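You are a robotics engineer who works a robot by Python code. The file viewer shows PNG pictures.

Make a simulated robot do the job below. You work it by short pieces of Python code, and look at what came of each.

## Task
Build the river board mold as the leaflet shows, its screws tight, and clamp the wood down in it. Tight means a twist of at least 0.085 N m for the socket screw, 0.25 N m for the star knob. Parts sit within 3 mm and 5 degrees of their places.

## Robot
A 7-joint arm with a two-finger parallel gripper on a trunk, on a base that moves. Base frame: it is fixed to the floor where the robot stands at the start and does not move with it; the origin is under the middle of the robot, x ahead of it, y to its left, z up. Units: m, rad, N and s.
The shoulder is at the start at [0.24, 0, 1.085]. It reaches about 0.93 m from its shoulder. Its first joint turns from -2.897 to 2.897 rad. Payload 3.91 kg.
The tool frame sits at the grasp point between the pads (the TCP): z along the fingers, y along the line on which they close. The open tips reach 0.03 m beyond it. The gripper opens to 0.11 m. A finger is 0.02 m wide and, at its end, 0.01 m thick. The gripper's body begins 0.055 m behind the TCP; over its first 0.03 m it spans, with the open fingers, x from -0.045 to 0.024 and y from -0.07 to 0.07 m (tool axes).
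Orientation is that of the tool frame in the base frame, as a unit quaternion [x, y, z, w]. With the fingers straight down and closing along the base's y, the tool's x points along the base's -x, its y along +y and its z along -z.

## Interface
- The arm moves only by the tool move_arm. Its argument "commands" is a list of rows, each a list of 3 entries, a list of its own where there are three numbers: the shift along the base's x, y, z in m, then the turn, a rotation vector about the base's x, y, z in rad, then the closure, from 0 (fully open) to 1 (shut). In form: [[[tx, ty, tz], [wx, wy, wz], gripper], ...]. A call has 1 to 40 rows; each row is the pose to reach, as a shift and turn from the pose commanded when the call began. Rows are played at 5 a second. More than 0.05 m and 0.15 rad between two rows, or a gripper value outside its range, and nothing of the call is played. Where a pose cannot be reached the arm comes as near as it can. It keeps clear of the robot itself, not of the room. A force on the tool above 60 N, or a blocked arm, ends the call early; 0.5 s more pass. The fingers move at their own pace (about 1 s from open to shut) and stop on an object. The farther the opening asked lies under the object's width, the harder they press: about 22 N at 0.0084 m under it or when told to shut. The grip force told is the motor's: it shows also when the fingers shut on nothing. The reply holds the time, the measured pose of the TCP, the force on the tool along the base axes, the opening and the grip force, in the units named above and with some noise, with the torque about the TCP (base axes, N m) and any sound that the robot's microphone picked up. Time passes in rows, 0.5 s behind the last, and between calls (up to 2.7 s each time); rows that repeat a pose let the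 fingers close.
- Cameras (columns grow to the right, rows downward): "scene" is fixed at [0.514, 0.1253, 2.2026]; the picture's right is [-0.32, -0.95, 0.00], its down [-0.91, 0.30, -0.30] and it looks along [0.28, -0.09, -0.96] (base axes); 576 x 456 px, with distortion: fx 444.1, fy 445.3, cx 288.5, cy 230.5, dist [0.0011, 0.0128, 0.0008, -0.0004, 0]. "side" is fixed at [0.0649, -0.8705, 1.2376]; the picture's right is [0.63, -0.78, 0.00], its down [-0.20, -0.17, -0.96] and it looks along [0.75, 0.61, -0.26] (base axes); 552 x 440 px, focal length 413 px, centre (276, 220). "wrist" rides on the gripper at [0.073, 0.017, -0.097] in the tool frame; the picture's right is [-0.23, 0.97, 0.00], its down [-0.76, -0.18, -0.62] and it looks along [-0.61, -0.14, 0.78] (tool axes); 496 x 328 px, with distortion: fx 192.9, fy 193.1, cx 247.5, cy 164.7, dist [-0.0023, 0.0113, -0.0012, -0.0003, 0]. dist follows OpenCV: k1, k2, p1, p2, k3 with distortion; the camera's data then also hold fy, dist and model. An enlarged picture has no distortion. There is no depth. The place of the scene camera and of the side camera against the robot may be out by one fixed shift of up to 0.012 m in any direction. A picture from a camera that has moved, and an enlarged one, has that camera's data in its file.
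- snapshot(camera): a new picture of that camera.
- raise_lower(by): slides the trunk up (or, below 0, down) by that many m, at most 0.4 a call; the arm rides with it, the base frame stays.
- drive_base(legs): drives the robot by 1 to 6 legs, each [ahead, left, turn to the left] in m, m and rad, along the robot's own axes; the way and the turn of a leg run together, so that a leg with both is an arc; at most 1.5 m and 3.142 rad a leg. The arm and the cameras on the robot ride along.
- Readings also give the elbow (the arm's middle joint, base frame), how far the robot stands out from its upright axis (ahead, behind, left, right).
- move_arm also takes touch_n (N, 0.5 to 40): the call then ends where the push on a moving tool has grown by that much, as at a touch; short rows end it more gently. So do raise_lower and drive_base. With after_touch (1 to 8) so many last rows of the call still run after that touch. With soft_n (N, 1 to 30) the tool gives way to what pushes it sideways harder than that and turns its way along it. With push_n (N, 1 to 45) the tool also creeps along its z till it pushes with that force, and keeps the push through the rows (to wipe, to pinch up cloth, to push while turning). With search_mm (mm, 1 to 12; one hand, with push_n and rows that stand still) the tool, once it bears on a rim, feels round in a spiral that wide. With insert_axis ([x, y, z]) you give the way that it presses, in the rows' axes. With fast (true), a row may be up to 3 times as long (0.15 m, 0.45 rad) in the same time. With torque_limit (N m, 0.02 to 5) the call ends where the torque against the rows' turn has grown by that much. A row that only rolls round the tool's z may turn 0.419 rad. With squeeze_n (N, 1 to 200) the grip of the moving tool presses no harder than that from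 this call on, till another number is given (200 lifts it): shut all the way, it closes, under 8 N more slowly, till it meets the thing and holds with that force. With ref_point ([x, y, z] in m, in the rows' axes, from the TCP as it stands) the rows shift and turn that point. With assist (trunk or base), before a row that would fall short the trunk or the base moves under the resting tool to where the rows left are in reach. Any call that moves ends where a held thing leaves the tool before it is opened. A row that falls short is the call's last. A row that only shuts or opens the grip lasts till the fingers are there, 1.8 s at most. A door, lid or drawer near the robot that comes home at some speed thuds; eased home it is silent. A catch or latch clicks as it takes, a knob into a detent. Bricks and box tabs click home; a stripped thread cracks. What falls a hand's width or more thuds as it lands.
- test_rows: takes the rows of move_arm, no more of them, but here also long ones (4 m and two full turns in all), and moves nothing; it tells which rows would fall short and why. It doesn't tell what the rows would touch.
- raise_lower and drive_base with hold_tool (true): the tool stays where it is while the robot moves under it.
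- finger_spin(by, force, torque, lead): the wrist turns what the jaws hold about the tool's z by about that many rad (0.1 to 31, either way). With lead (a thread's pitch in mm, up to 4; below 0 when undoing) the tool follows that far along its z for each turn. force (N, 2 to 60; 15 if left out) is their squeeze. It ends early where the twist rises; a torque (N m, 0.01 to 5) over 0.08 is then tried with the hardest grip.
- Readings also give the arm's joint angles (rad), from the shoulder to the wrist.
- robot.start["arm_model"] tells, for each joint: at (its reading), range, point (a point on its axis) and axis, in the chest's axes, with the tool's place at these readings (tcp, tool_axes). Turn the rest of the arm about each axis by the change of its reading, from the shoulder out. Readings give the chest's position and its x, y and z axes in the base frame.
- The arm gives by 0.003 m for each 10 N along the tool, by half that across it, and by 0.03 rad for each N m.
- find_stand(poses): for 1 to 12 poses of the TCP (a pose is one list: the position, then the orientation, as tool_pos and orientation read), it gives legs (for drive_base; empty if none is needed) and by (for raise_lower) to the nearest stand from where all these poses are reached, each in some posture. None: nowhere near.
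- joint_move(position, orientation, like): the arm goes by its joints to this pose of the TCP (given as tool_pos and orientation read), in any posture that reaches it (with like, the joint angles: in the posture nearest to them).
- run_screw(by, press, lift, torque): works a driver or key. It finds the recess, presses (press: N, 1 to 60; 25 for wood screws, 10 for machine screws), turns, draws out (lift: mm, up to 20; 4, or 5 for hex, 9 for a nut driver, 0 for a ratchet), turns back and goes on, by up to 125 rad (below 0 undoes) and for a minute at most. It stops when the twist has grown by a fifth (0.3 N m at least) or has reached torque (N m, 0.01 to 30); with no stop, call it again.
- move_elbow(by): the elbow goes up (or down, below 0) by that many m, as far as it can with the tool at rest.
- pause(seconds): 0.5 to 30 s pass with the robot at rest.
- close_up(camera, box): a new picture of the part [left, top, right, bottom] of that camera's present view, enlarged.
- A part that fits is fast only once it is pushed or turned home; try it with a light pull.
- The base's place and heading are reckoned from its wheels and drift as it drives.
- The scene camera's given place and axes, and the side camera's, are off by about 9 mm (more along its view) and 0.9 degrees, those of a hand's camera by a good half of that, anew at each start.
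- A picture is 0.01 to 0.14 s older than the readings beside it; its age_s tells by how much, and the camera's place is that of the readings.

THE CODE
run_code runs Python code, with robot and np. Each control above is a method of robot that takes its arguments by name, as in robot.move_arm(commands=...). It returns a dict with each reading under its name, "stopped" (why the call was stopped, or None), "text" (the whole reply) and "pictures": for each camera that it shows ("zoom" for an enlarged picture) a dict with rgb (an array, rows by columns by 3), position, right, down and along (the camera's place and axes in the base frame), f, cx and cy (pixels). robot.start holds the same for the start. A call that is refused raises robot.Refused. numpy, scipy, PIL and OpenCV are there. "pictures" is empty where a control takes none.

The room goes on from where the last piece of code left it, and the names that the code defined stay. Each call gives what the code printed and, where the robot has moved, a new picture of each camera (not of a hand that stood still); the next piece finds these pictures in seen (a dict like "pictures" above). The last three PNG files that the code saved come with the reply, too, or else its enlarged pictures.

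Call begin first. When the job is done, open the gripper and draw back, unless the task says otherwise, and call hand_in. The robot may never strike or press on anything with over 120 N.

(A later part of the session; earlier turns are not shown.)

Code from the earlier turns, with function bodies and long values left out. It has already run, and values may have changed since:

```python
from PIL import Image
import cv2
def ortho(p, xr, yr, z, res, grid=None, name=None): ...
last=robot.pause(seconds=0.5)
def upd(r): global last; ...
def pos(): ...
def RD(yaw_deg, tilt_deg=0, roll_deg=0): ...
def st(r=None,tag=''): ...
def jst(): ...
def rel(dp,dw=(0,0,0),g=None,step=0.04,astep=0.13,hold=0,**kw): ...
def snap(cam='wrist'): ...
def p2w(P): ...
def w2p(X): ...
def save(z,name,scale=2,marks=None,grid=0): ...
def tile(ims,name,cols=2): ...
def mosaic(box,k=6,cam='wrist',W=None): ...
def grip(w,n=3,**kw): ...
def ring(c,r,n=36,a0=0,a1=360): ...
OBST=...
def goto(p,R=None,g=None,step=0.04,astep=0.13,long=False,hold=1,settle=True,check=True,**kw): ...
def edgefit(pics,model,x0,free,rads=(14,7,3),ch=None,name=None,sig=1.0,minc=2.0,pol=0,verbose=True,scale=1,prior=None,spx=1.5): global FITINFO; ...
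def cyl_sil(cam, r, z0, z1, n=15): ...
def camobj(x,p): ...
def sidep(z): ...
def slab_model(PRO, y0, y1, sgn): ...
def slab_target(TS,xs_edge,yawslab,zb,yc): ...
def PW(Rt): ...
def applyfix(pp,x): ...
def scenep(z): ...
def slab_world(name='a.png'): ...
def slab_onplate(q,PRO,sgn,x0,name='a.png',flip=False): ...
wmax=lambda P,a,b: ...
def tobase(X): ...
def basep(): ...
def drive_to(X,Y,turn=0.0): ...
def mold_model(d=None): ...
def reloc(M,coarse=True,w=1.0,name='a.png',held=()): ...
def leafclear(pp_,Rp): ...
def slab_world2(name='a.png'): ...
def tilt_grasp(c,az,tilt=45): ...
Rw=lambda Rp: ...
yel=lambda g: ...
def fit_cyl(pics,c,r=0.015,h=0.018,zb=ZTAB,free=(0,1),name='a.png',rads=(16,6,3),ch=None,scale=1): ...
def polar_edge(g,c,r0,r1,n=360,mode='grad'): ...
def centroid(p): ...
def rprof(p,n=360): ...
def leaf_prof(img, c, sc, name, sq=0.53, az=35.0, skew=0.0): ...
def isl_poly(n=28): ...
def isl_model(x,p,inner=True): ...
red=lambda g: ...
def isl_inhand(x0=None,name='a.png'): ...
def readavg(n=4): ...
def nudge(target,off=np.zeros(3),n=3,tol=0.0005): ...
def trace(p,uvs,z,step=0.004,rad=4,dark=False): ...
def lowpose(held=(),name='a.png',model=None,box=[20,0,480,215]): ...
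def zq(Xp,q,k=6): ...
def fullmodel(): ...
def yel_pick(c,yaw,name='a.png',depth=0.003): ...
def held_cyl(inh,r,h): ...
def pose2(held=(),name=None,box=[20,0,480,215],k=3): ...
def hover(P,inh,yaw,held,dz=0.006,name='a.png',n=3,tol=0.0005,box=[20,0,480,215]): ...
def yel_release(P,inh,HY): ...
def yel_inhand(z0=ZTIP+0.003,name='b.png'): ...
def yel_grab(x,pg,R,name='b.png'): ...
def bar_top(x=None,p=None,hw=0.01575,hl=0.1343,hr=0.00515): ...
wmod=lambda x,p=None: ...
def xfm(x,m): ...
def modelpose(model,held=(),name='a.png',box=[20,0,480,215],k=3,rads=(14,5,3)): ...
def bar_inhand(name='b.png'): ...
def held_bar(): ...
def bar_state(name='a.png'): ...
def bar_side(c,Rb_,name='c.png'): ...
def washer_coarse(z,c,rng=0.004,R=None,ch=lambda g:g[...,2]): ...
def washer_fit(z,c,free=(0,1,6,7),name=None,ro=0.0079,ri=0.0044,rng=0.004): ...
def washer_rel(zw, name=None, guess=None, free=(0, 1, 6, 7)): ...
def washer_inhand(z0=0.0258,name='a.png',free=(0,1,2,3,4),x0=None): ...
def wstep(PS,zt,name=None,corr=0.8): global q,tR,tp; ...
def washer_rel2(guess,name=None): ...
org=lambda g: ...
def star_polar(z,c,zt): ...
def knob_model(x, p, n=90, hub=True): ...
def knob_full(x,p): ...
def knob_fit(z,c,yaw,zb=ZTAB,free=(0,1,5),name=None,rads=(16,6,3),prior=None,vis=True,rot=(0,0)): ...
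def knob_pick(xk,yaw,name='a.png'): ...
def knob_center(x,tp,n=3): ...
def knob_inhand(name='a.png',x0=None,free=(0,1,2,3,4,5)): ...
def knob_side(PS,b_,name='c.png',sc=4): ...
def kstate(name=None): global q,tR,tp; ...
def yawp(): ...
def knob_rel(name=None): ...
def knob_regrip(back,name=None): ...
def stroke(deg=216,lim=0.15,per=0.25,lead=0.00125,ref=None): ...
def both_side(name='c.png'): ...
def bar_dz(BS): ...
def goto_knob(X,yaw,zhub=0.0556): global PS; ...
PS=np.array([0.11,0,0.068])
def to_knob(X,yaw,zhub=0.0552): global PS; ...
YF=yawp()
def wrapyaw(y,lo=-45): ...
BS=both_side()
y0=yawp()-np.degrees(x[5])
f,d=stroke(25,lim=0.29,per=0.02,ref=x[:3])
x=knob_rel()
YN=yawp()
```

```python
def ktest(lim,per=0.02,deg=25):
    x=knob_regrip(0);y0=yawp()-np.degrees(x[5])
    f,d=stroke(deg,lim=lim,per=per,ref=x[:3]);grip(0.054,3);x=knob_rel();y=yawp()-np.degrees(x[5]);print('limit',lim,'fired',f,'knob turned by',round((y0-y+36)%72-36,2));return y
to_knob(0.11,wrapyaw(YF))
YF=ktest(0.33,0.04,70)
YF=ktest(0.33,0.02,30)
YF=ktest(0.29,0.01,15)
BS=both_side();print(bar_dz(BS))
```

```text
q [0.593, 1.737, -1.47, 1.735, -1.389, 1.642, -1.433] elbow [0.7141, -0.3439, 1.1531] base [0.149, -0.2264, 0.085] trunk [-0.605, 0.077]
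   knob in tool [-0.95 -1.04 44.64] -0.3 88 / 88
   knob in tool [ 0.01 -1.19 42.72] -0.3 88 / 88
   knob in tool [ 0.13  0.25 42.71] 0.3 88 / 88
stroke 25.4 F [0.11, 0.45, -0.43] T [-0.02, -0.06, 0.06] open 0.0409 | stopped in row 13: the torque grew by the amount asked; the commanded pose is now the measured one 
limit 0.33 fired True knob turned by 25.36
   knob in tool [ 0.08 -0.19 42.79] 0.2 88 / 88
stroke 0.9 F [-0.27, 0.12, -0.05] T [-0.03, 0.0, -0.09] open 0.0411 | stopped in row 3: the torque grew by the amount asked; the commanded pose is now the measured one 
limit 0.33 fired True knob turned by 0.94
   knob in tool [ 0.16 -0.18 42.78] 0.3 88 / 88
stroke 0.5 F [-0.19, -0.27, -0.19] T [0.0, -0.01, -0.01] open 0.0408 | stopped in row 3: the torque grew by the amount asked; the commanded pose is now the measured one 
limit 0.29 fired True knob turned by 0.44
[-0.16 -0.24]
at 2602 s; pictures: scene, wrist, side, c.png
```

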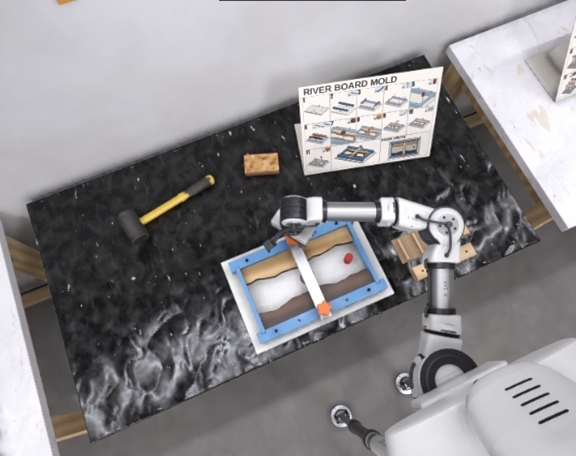

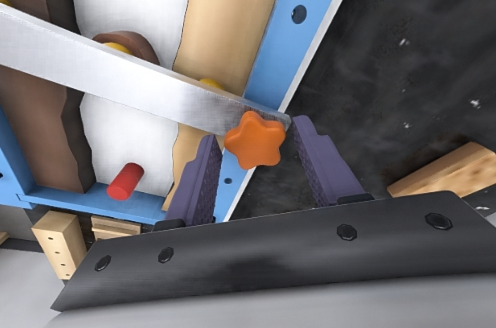

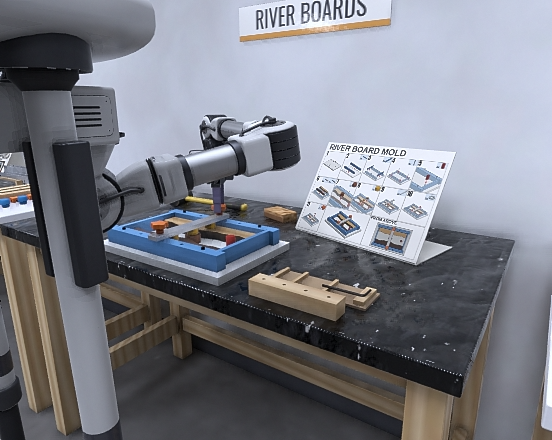

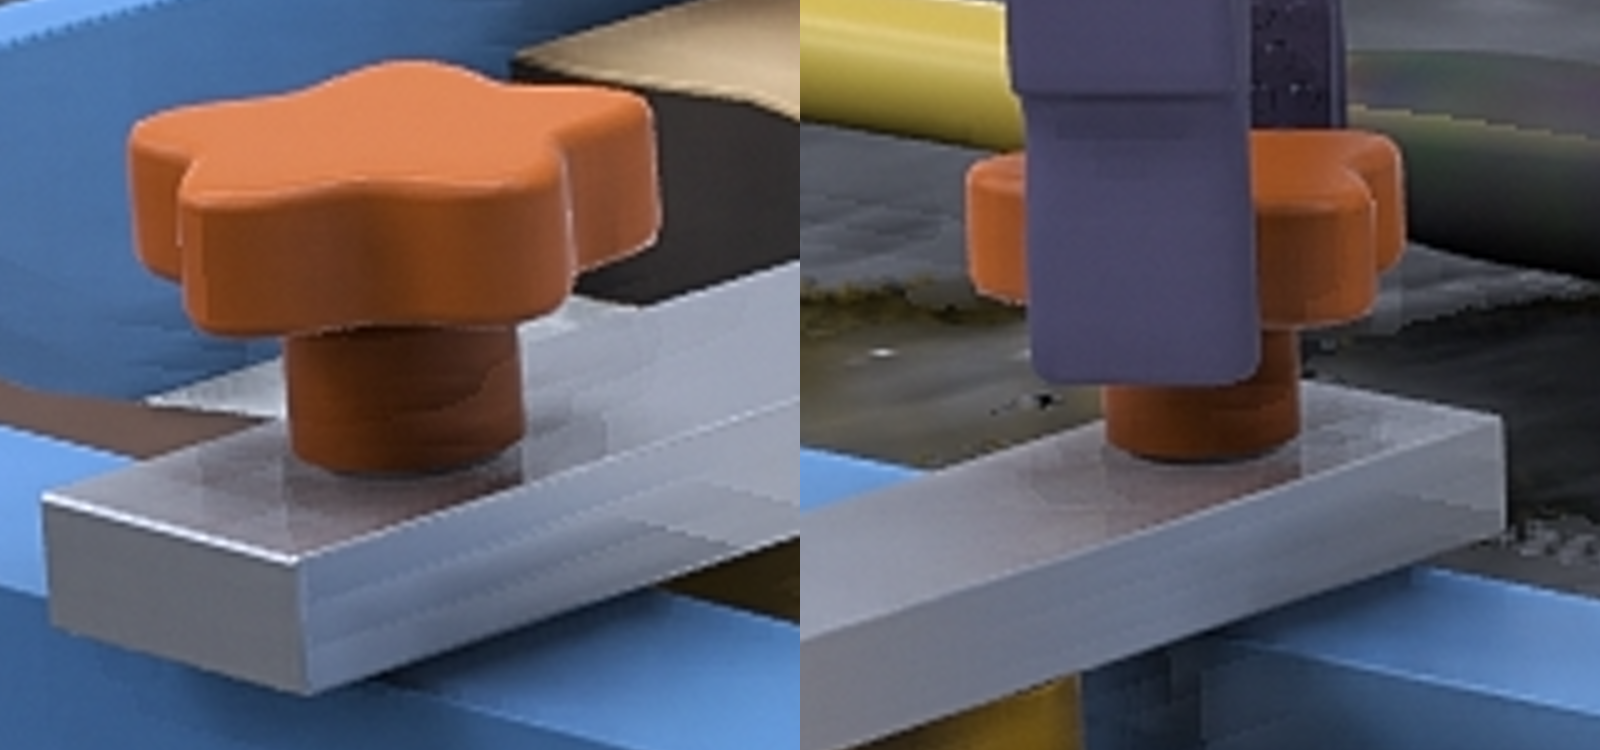

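```python
to_knob(-0.11,wrapyaw(YN))
YN=ktest(0.33,0.02,30)
grip(0.06,3);rel((0,0,0.05),step=0.015,hold=1)
OBST.append(((-0.133,-0.023,0.069),(-0.087,0.023,0.083)));OBST.append(((-0.12,-0.01,0.054),(-0.1,0.01,0.07)))
goto(p2w((-0.0,0.0,0.27)),Rw(RD(0,-10)),g=0.0)
tp,tR,QF=pose2(name='a.png',k=4);print(FITINFO,tp*1e3,w2p(pos())*1e3)
ortho(QF,(-0.16,0.16),(-0.23,0.23),0.04,0.0003,name='b.png')
```

```text
q [0.716, 1.684, -1.3, 2.41, -1.292, 1.663, -1.534] elbow [0.6995, -0.3875, 1.14] base [0.149, -0.2264, 0.085] trunk [-0.605, 0.077]
   knob in tool [ 0.04 -2.51 43.08] -0.3 87 / 90
   knob in tool [-0.14 -0.26 43.08] -0.4 87 / 88
stroke 0.8 F [-0.16, -0.05, 0.36] T [0.01, -0.02, -0.04] open 0.0408 | stopped in row 3: the torque grew by the amount asked; the commanded pose is now the measured one 
limit 0.33 fired True knob turned by 0.85
{'n': 361, 'inl': 356, 'sd': array([0.0003, 0.0003, 0.0001, 0.0007, 0.001 , 0.0004])} [  2.156    3.4334 270.124 ] [  1.6051   2.1639 269.3283]
at 2620 s; pictures: scene, wrist, side, a.png, b.png
```

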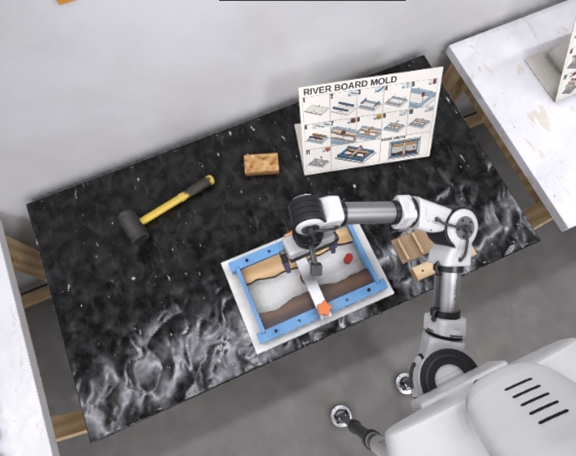

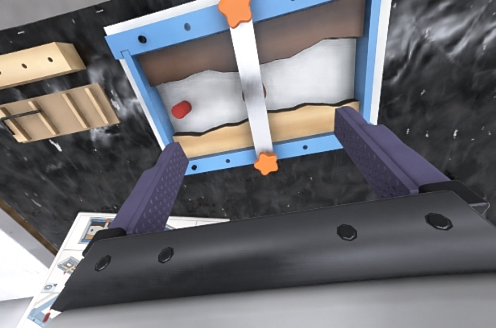

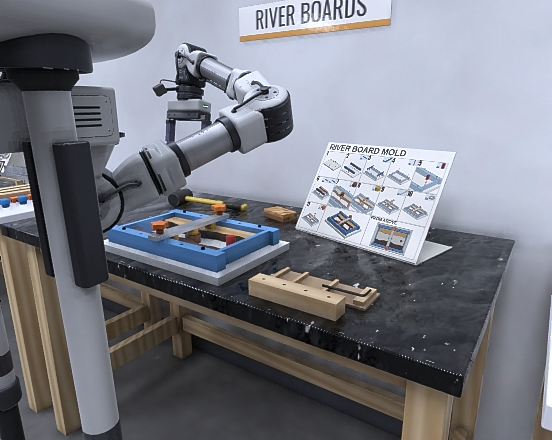

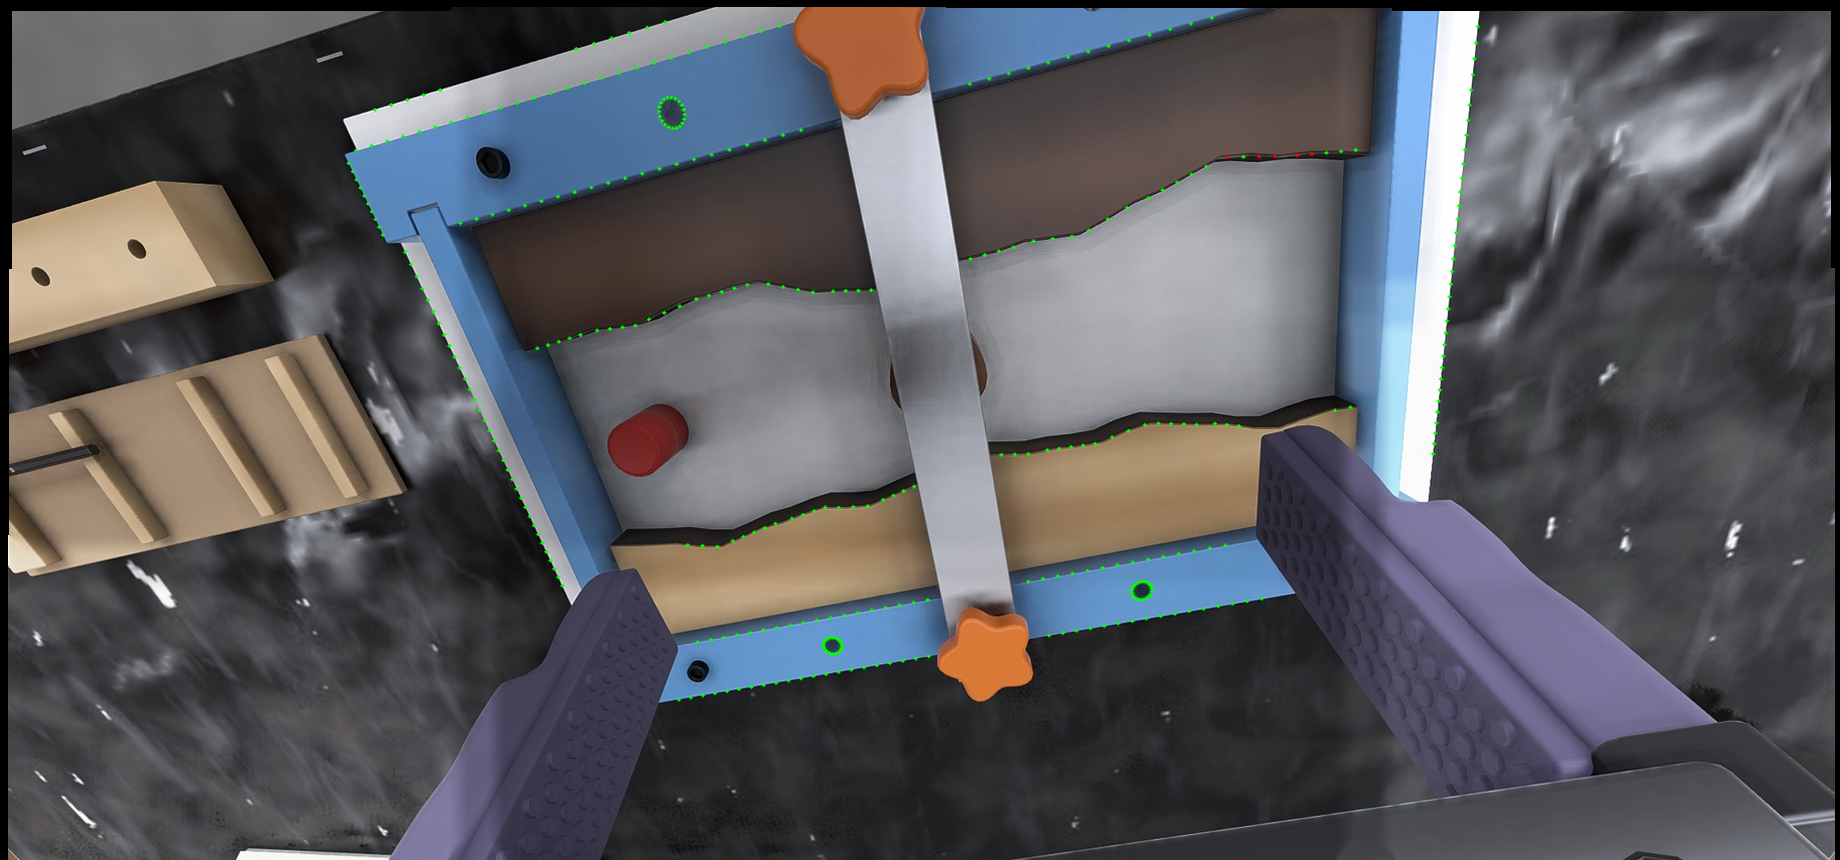

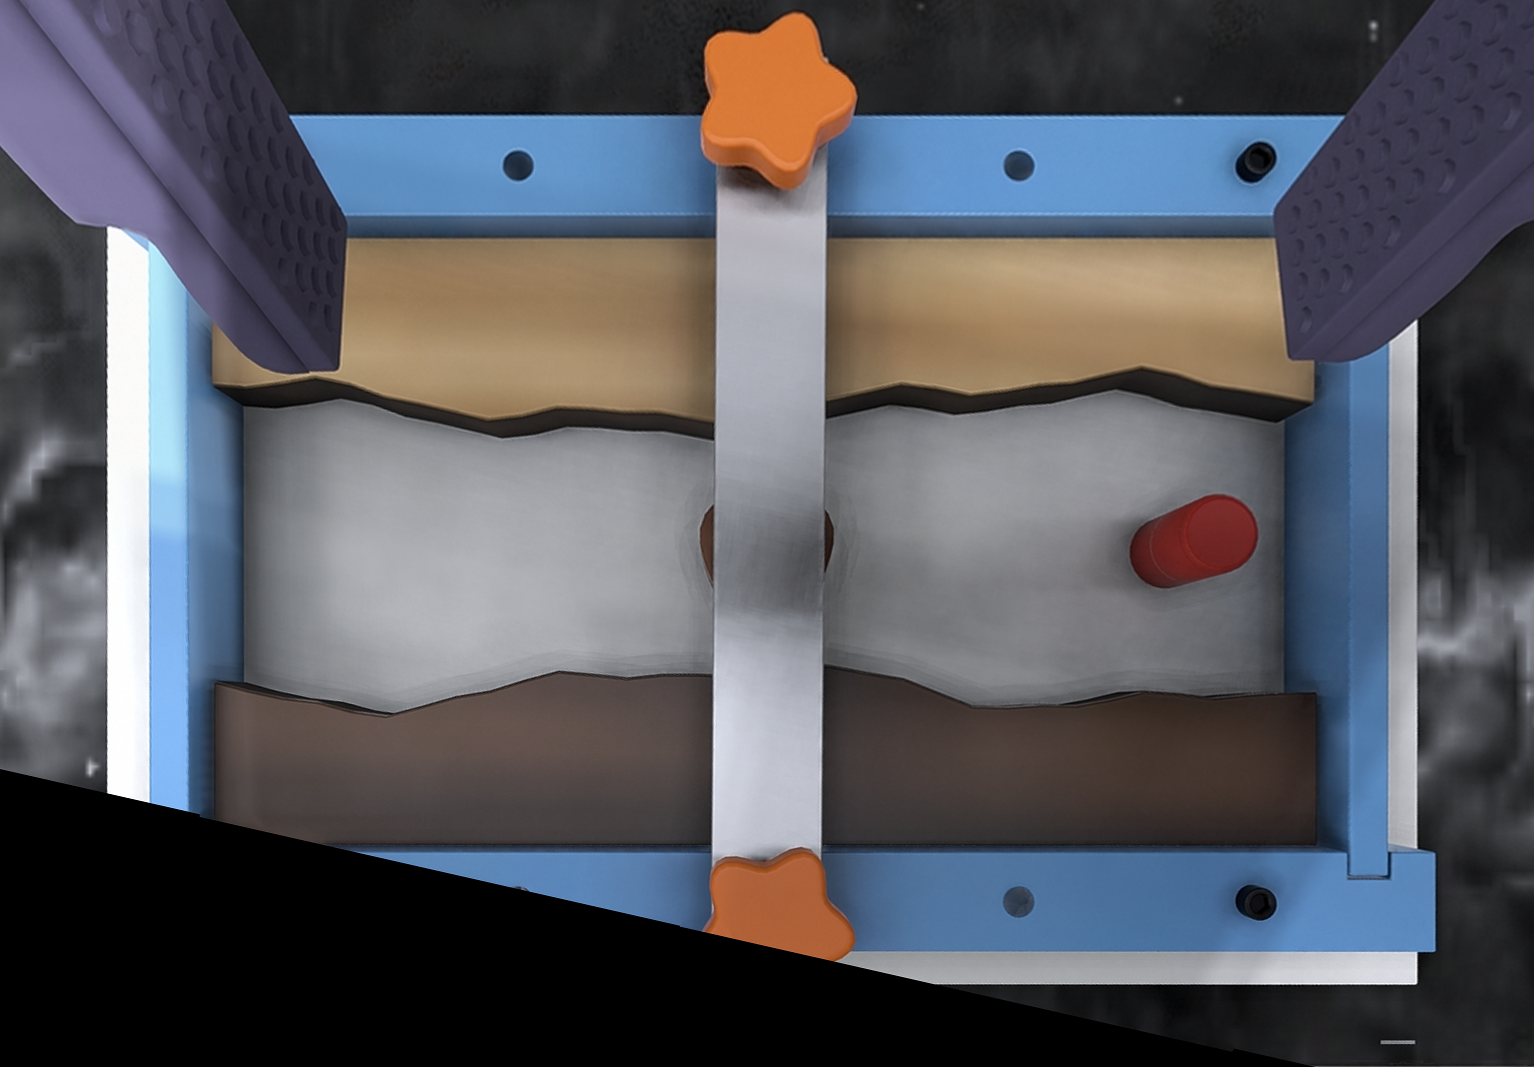

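```python
goto(p2w((0.0,0.13,0.16)),Rw(RD(-90,12)),g=0.0);st()
tp,tR,q=pose2(name=None,k=4);print(FITINFO)
ims=[]
for X in (-0.07,0,0.07):
    z=zq((X,0,0.03),q,6);x0=np.array([X,0,0.025,0,0,0]);cam=camobj(x0,z);s,a,b=cyl_sil(cam,0.0151,0.002,0.012,6)
    m=np.r_[s,ring((0,0,0.0005),0.0149,16,a-70,a+70)]
    x=edgefit(z,m,x0,[0,1],ch=yel,rads=(14,6,3),name='tmp.png',scale=1.5 if 0 else 1);ims.append(np.array(Image.open('tmp.png')))
z=zq((0,0,0.012),q,6);x0=np.array([0,0,0,0,0,0,0.025,0.0]);m=isl_model(x0,z);m=m[m[:,2]<0.01]
x=edgefit(z,m,x0[:6],[0,1],rads=(10,5,3),name='tmp.png');ims.append(np.array(Image.open('tmp.png')))
tile(ims,'b.png',2);save(q,'a.png',scale=1)
import os;os.remove('tmp.png')
```

```text
t 2623.6 pos [0.7437, 0.1034, 1.0402] ypr [-86.14  11.95   0.49] F [-0.25, 0.15, 0.22] T [-0.02, 0.0, 0.03] open 0.1095 gf 0.0 | stop: None 
{'n': 270, 'inl': 253, 'sd': array([0.0002, 0.0001, 0.0001, 0.0007, 0.0009, 0.0004])}
fit n 19 inl 19 med 0.23 t mm [-70.12  -0.15  25.  ] rot deg [0. 0. 0.] extra [] sd [0.15 0.17]
fit n 17 inl 17 med 0.25 t mm [-0.59 -1.12 25.  ] rot deg [0. 0. 0.] extra [] sd [0.18 0.17]
fit n 19 inl 19 med 0.15 t mm [69.69 -0.64 25.  ] rot deg [0. 0. 0.] extra [] sd [0.14 0.16]
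fit n 26 inl 26 med 0.05 t mm [-0.55 -0.96  0.  ] rot deg [0. 0. 0.] extra [] sd [0.14 0.13]
at 2624 s; pictures: scene, wrist, side, b.png, a.png
```

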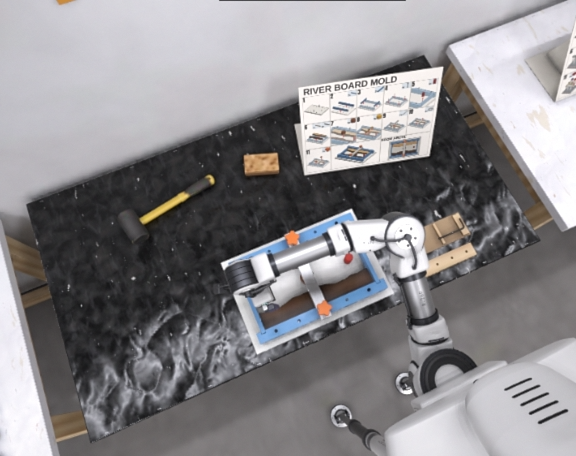

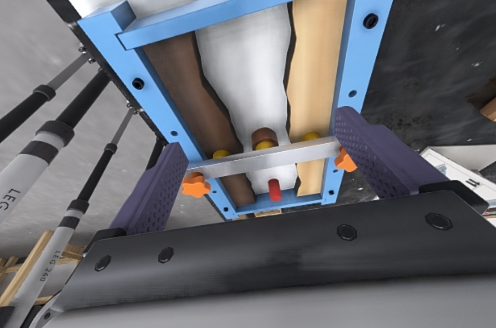

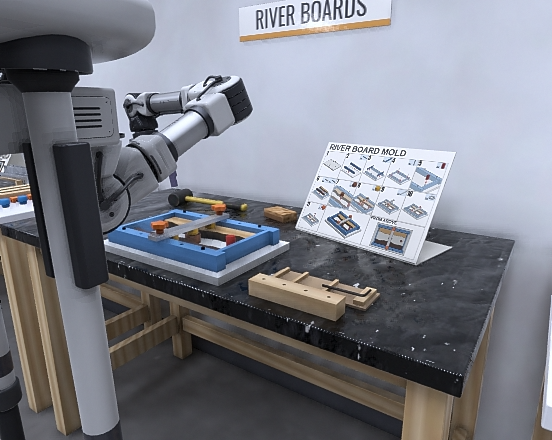

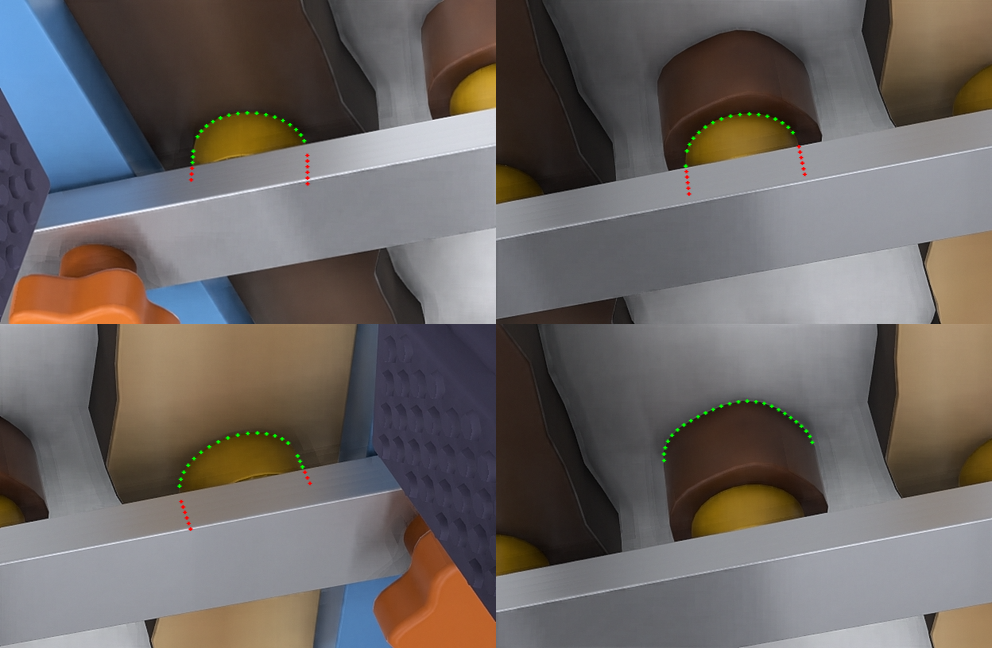

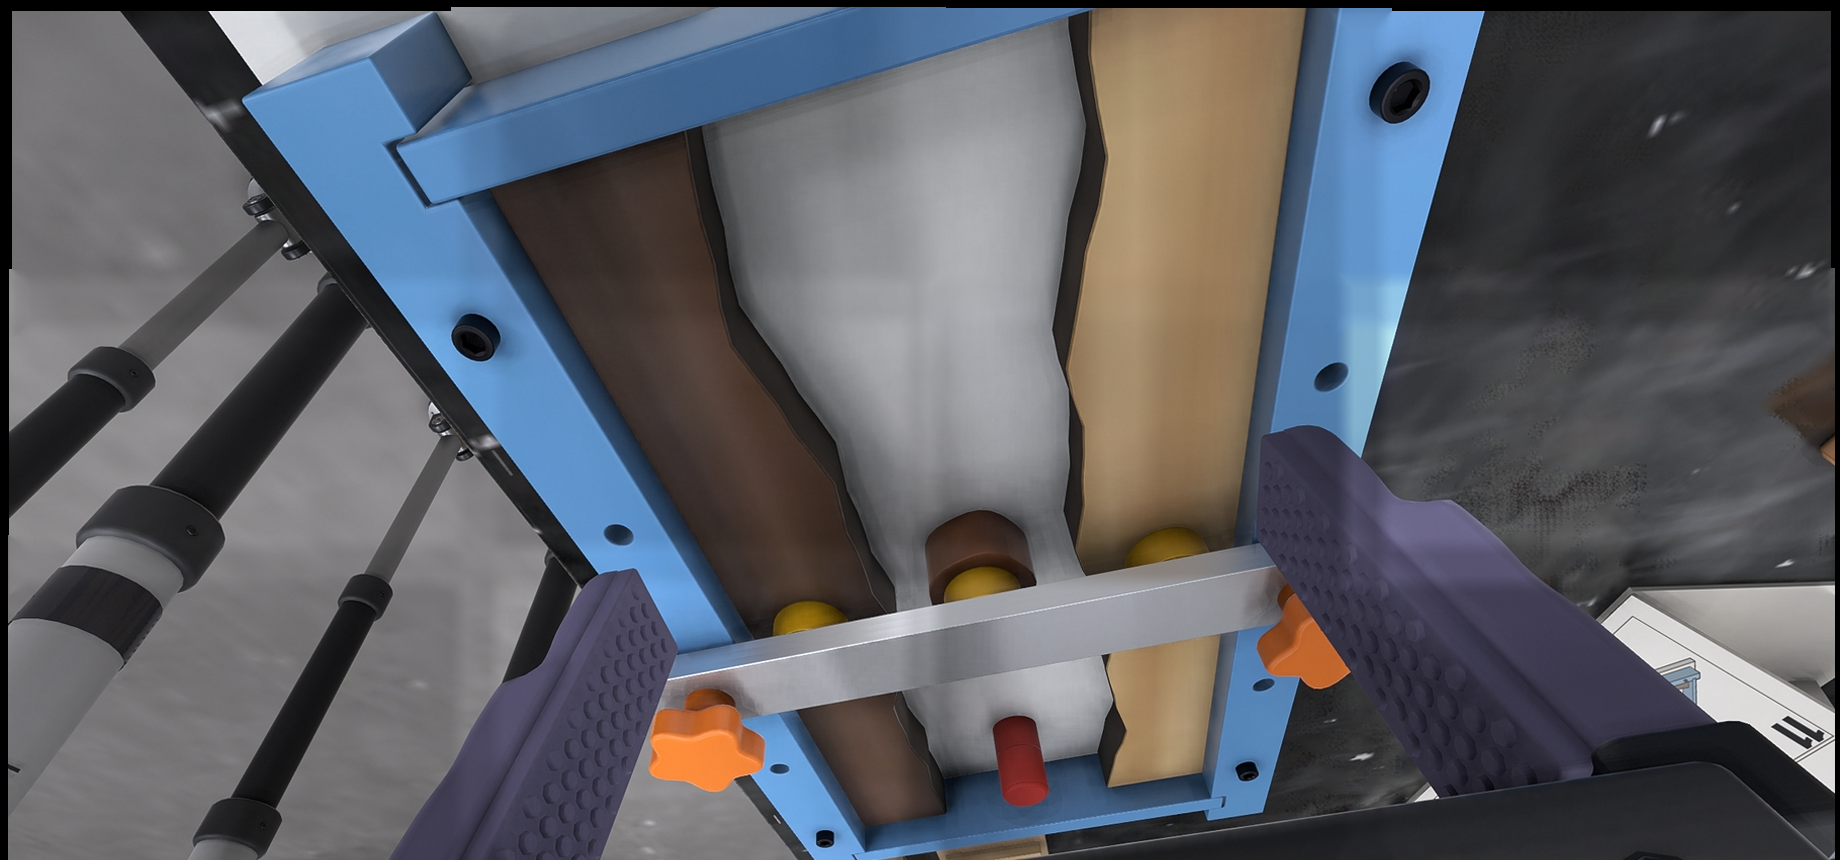

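```python
upd(robot.pause(seconds=30))
tp,tR,q=pose2(name=None,k=4)
for X in (-0.07,0,0.07):
    z=zq((X,0,0.03),q,6);x0=np.array([X,0,0.025,0,0,0]);cam=camobj(x0,z);s,a,b=cyl_sil(cam,0.0151,0.002,0.012,6)
    m=np.r_[s,ring((0,0,0.0005),0.0149,16,a-70,a+70)]
    x=edgefit(z,m,x0,[0,1],ch=yel,rads=(14,6,3))
goto(p2w((-0.02,0.10,0.27)),Rw(RD(-60,0)))
goto(p2w((-0.06,-0.02,0.30)),Rw(RD(-30,0)));jst()
r=upd(robot.drive_base(legs=[[-0.30,0,0]]));print(r['stopped']);upd(robot.pause(seconds=1));st()
a=robot.start['pictures']['scene']['rgb'];b=snap('scene')['rgb']
up=lambda im:cv2.resize(np.ascontiguousarray(im),None,fx=1.6,fy=1.6,interpolation=cv2.INTER_CUBIC)
tile([up(a),up(b)],'a.png',2)
Ms=scenep(mosaic([205,195,410,365],k=6,cam='scene'))
ortho(Ms,(-0.16,0.16),(-0.23,0.23),0.04,0.0003,name='b.png')
save(sidep(mosaic([90,170,300,300],k=6,cam='side')),'c.png',scale=1.2);
```

```text
fit n 19 inl 19 med 0.24 t mm [-70.1   -0.08  25.  ] rot deg [0. 0. 0.] extra [] sd [0.15 0.17]
fit n 17 inl 17 med 0.21 t mm [-0.59 -1.07 25.  ] rot deg [0. 0. 0.] extra [] sd [0.18 0.17]
fit n 19 inl 19 med 0.21 t mm [69.68 -0.63 25.  ] rot deg [0. 0. 0.] extra [] sd [0.14 0.16]
q [0.712, 1.922, -0.939, 1.976, -0.953, 1.955, -1.093] elbow [0.6751, -0.3761, 1.2325] base [0.149, -0.2264, 0.085] trunk [-0.605, 0.077]
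None
 t 2661.1 pos [0.4018, -0.0768, 1.1824] ypr [-26.24  -0.09  -0.14] F [0.01, -0.11, -0.02] T [-0.01, 0.02, -0.05] open 0.1095 gf 0.1 | stop: None
at 2661 s; pictures: scene, wrist, side, a.png, b.png, c.png
```

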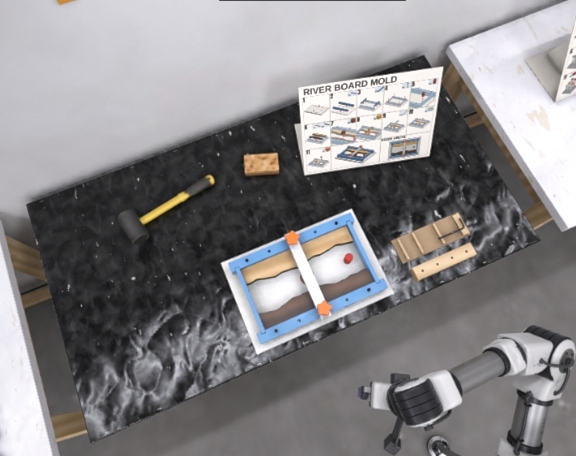

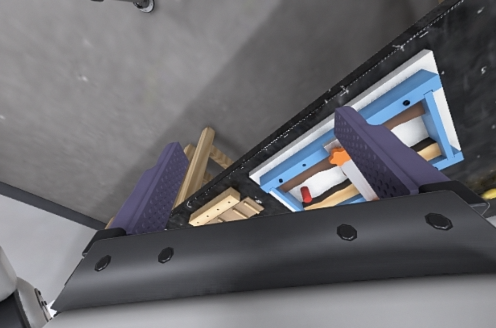

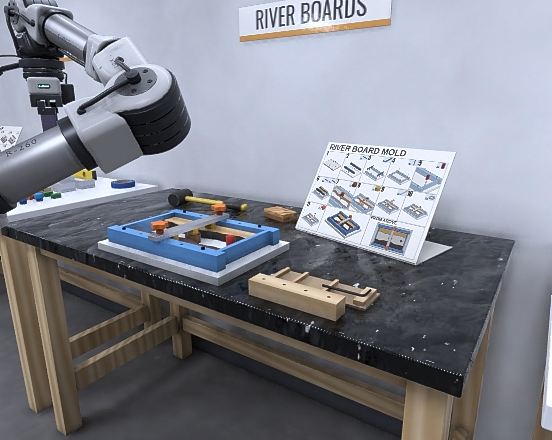

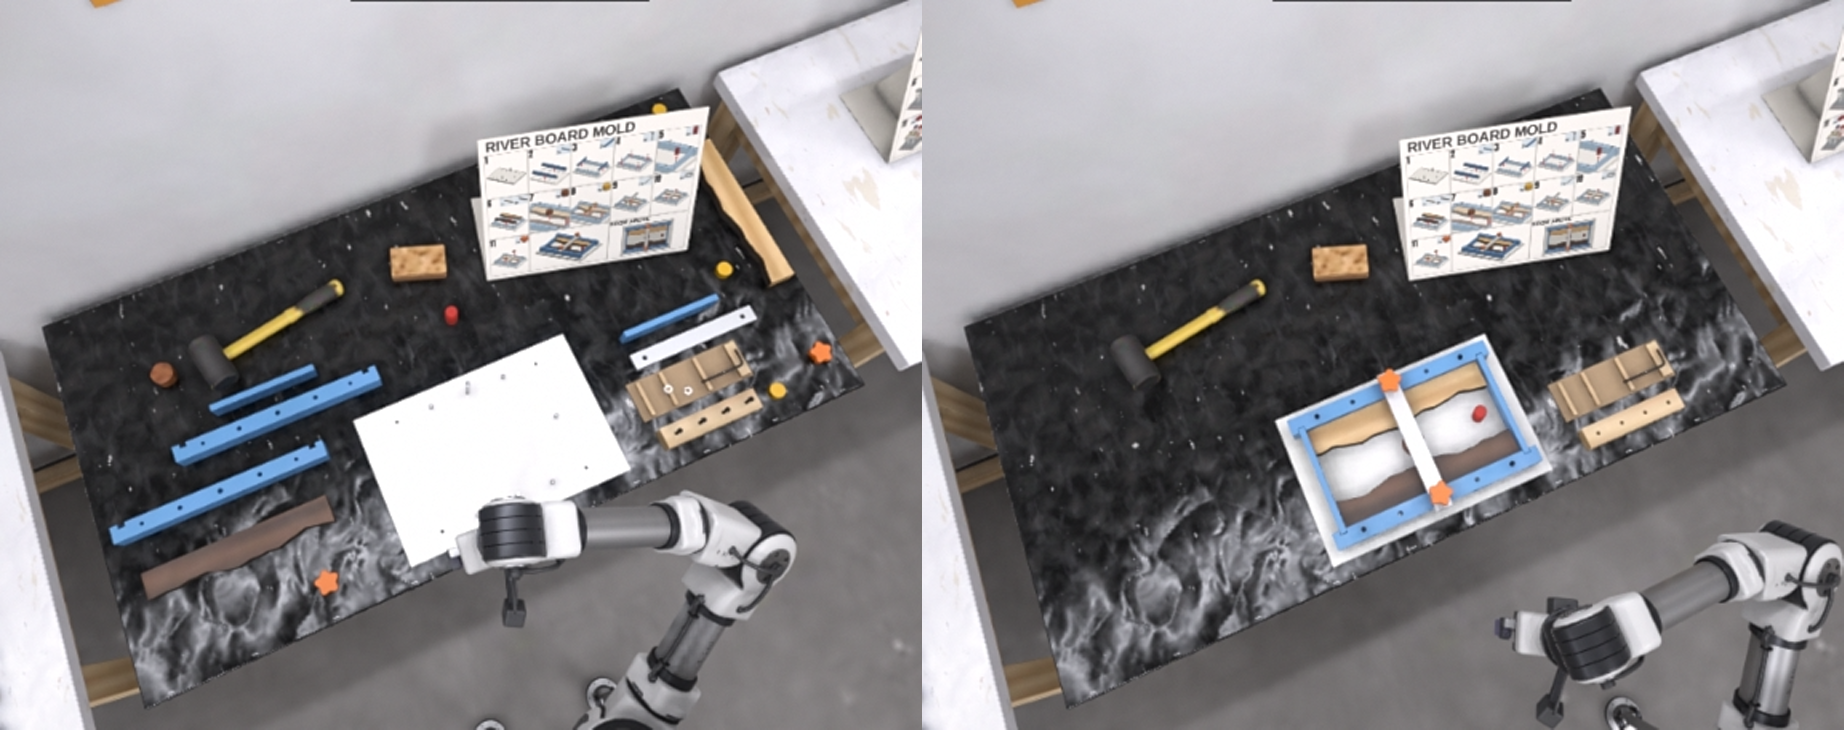

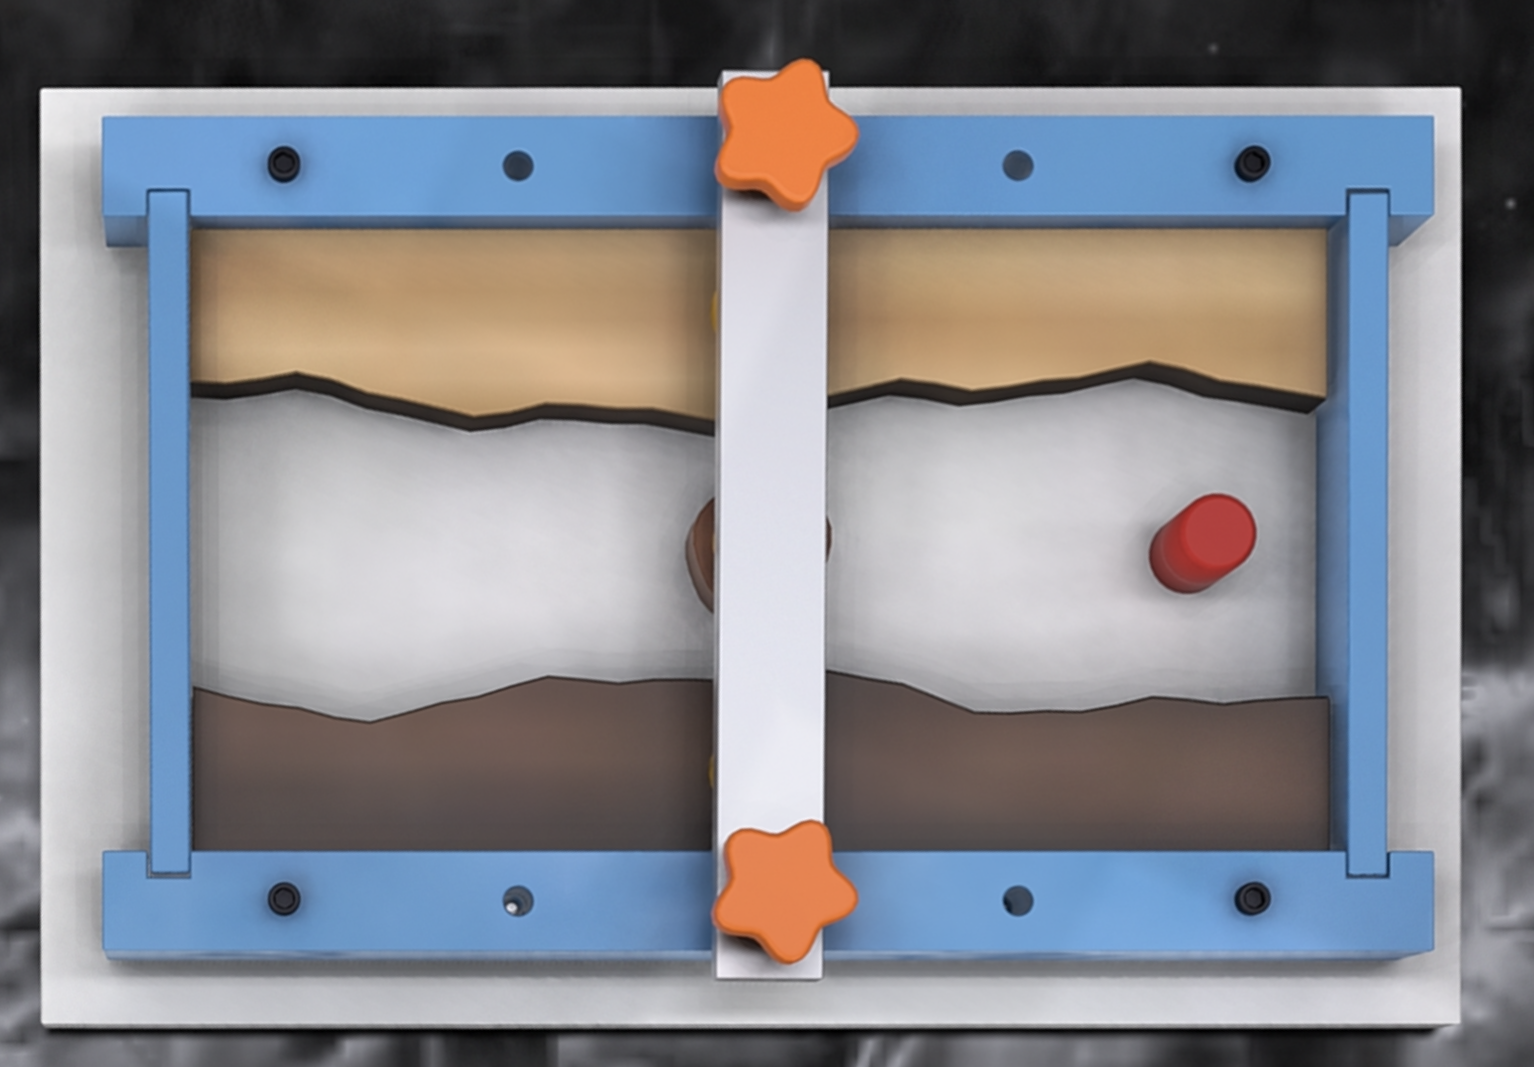

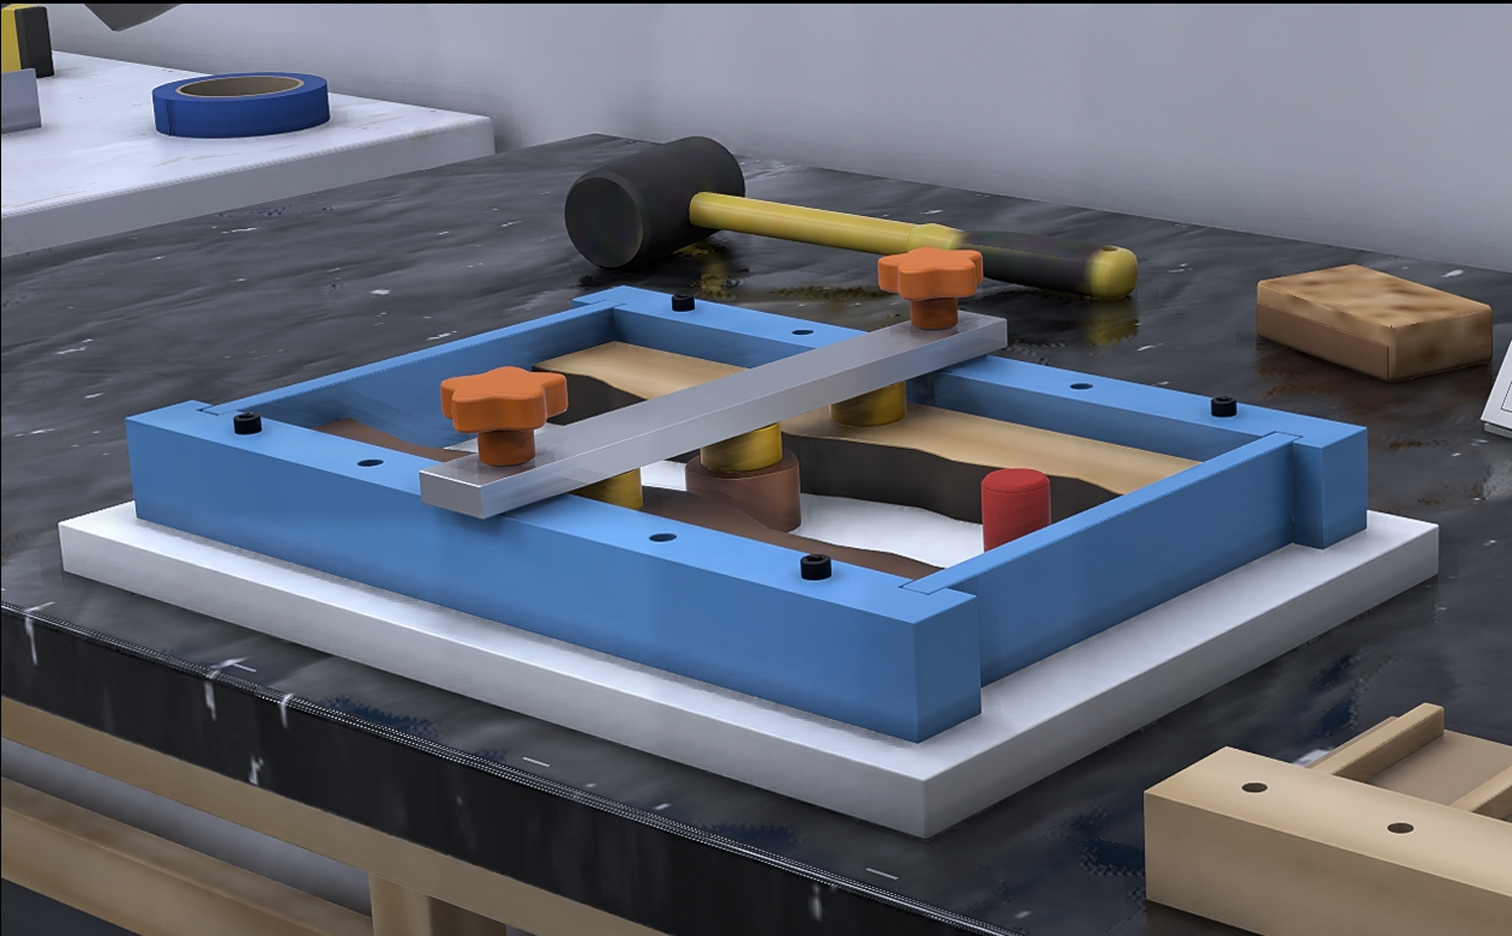

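Request:
hand_in()

```text
Handed in.
```

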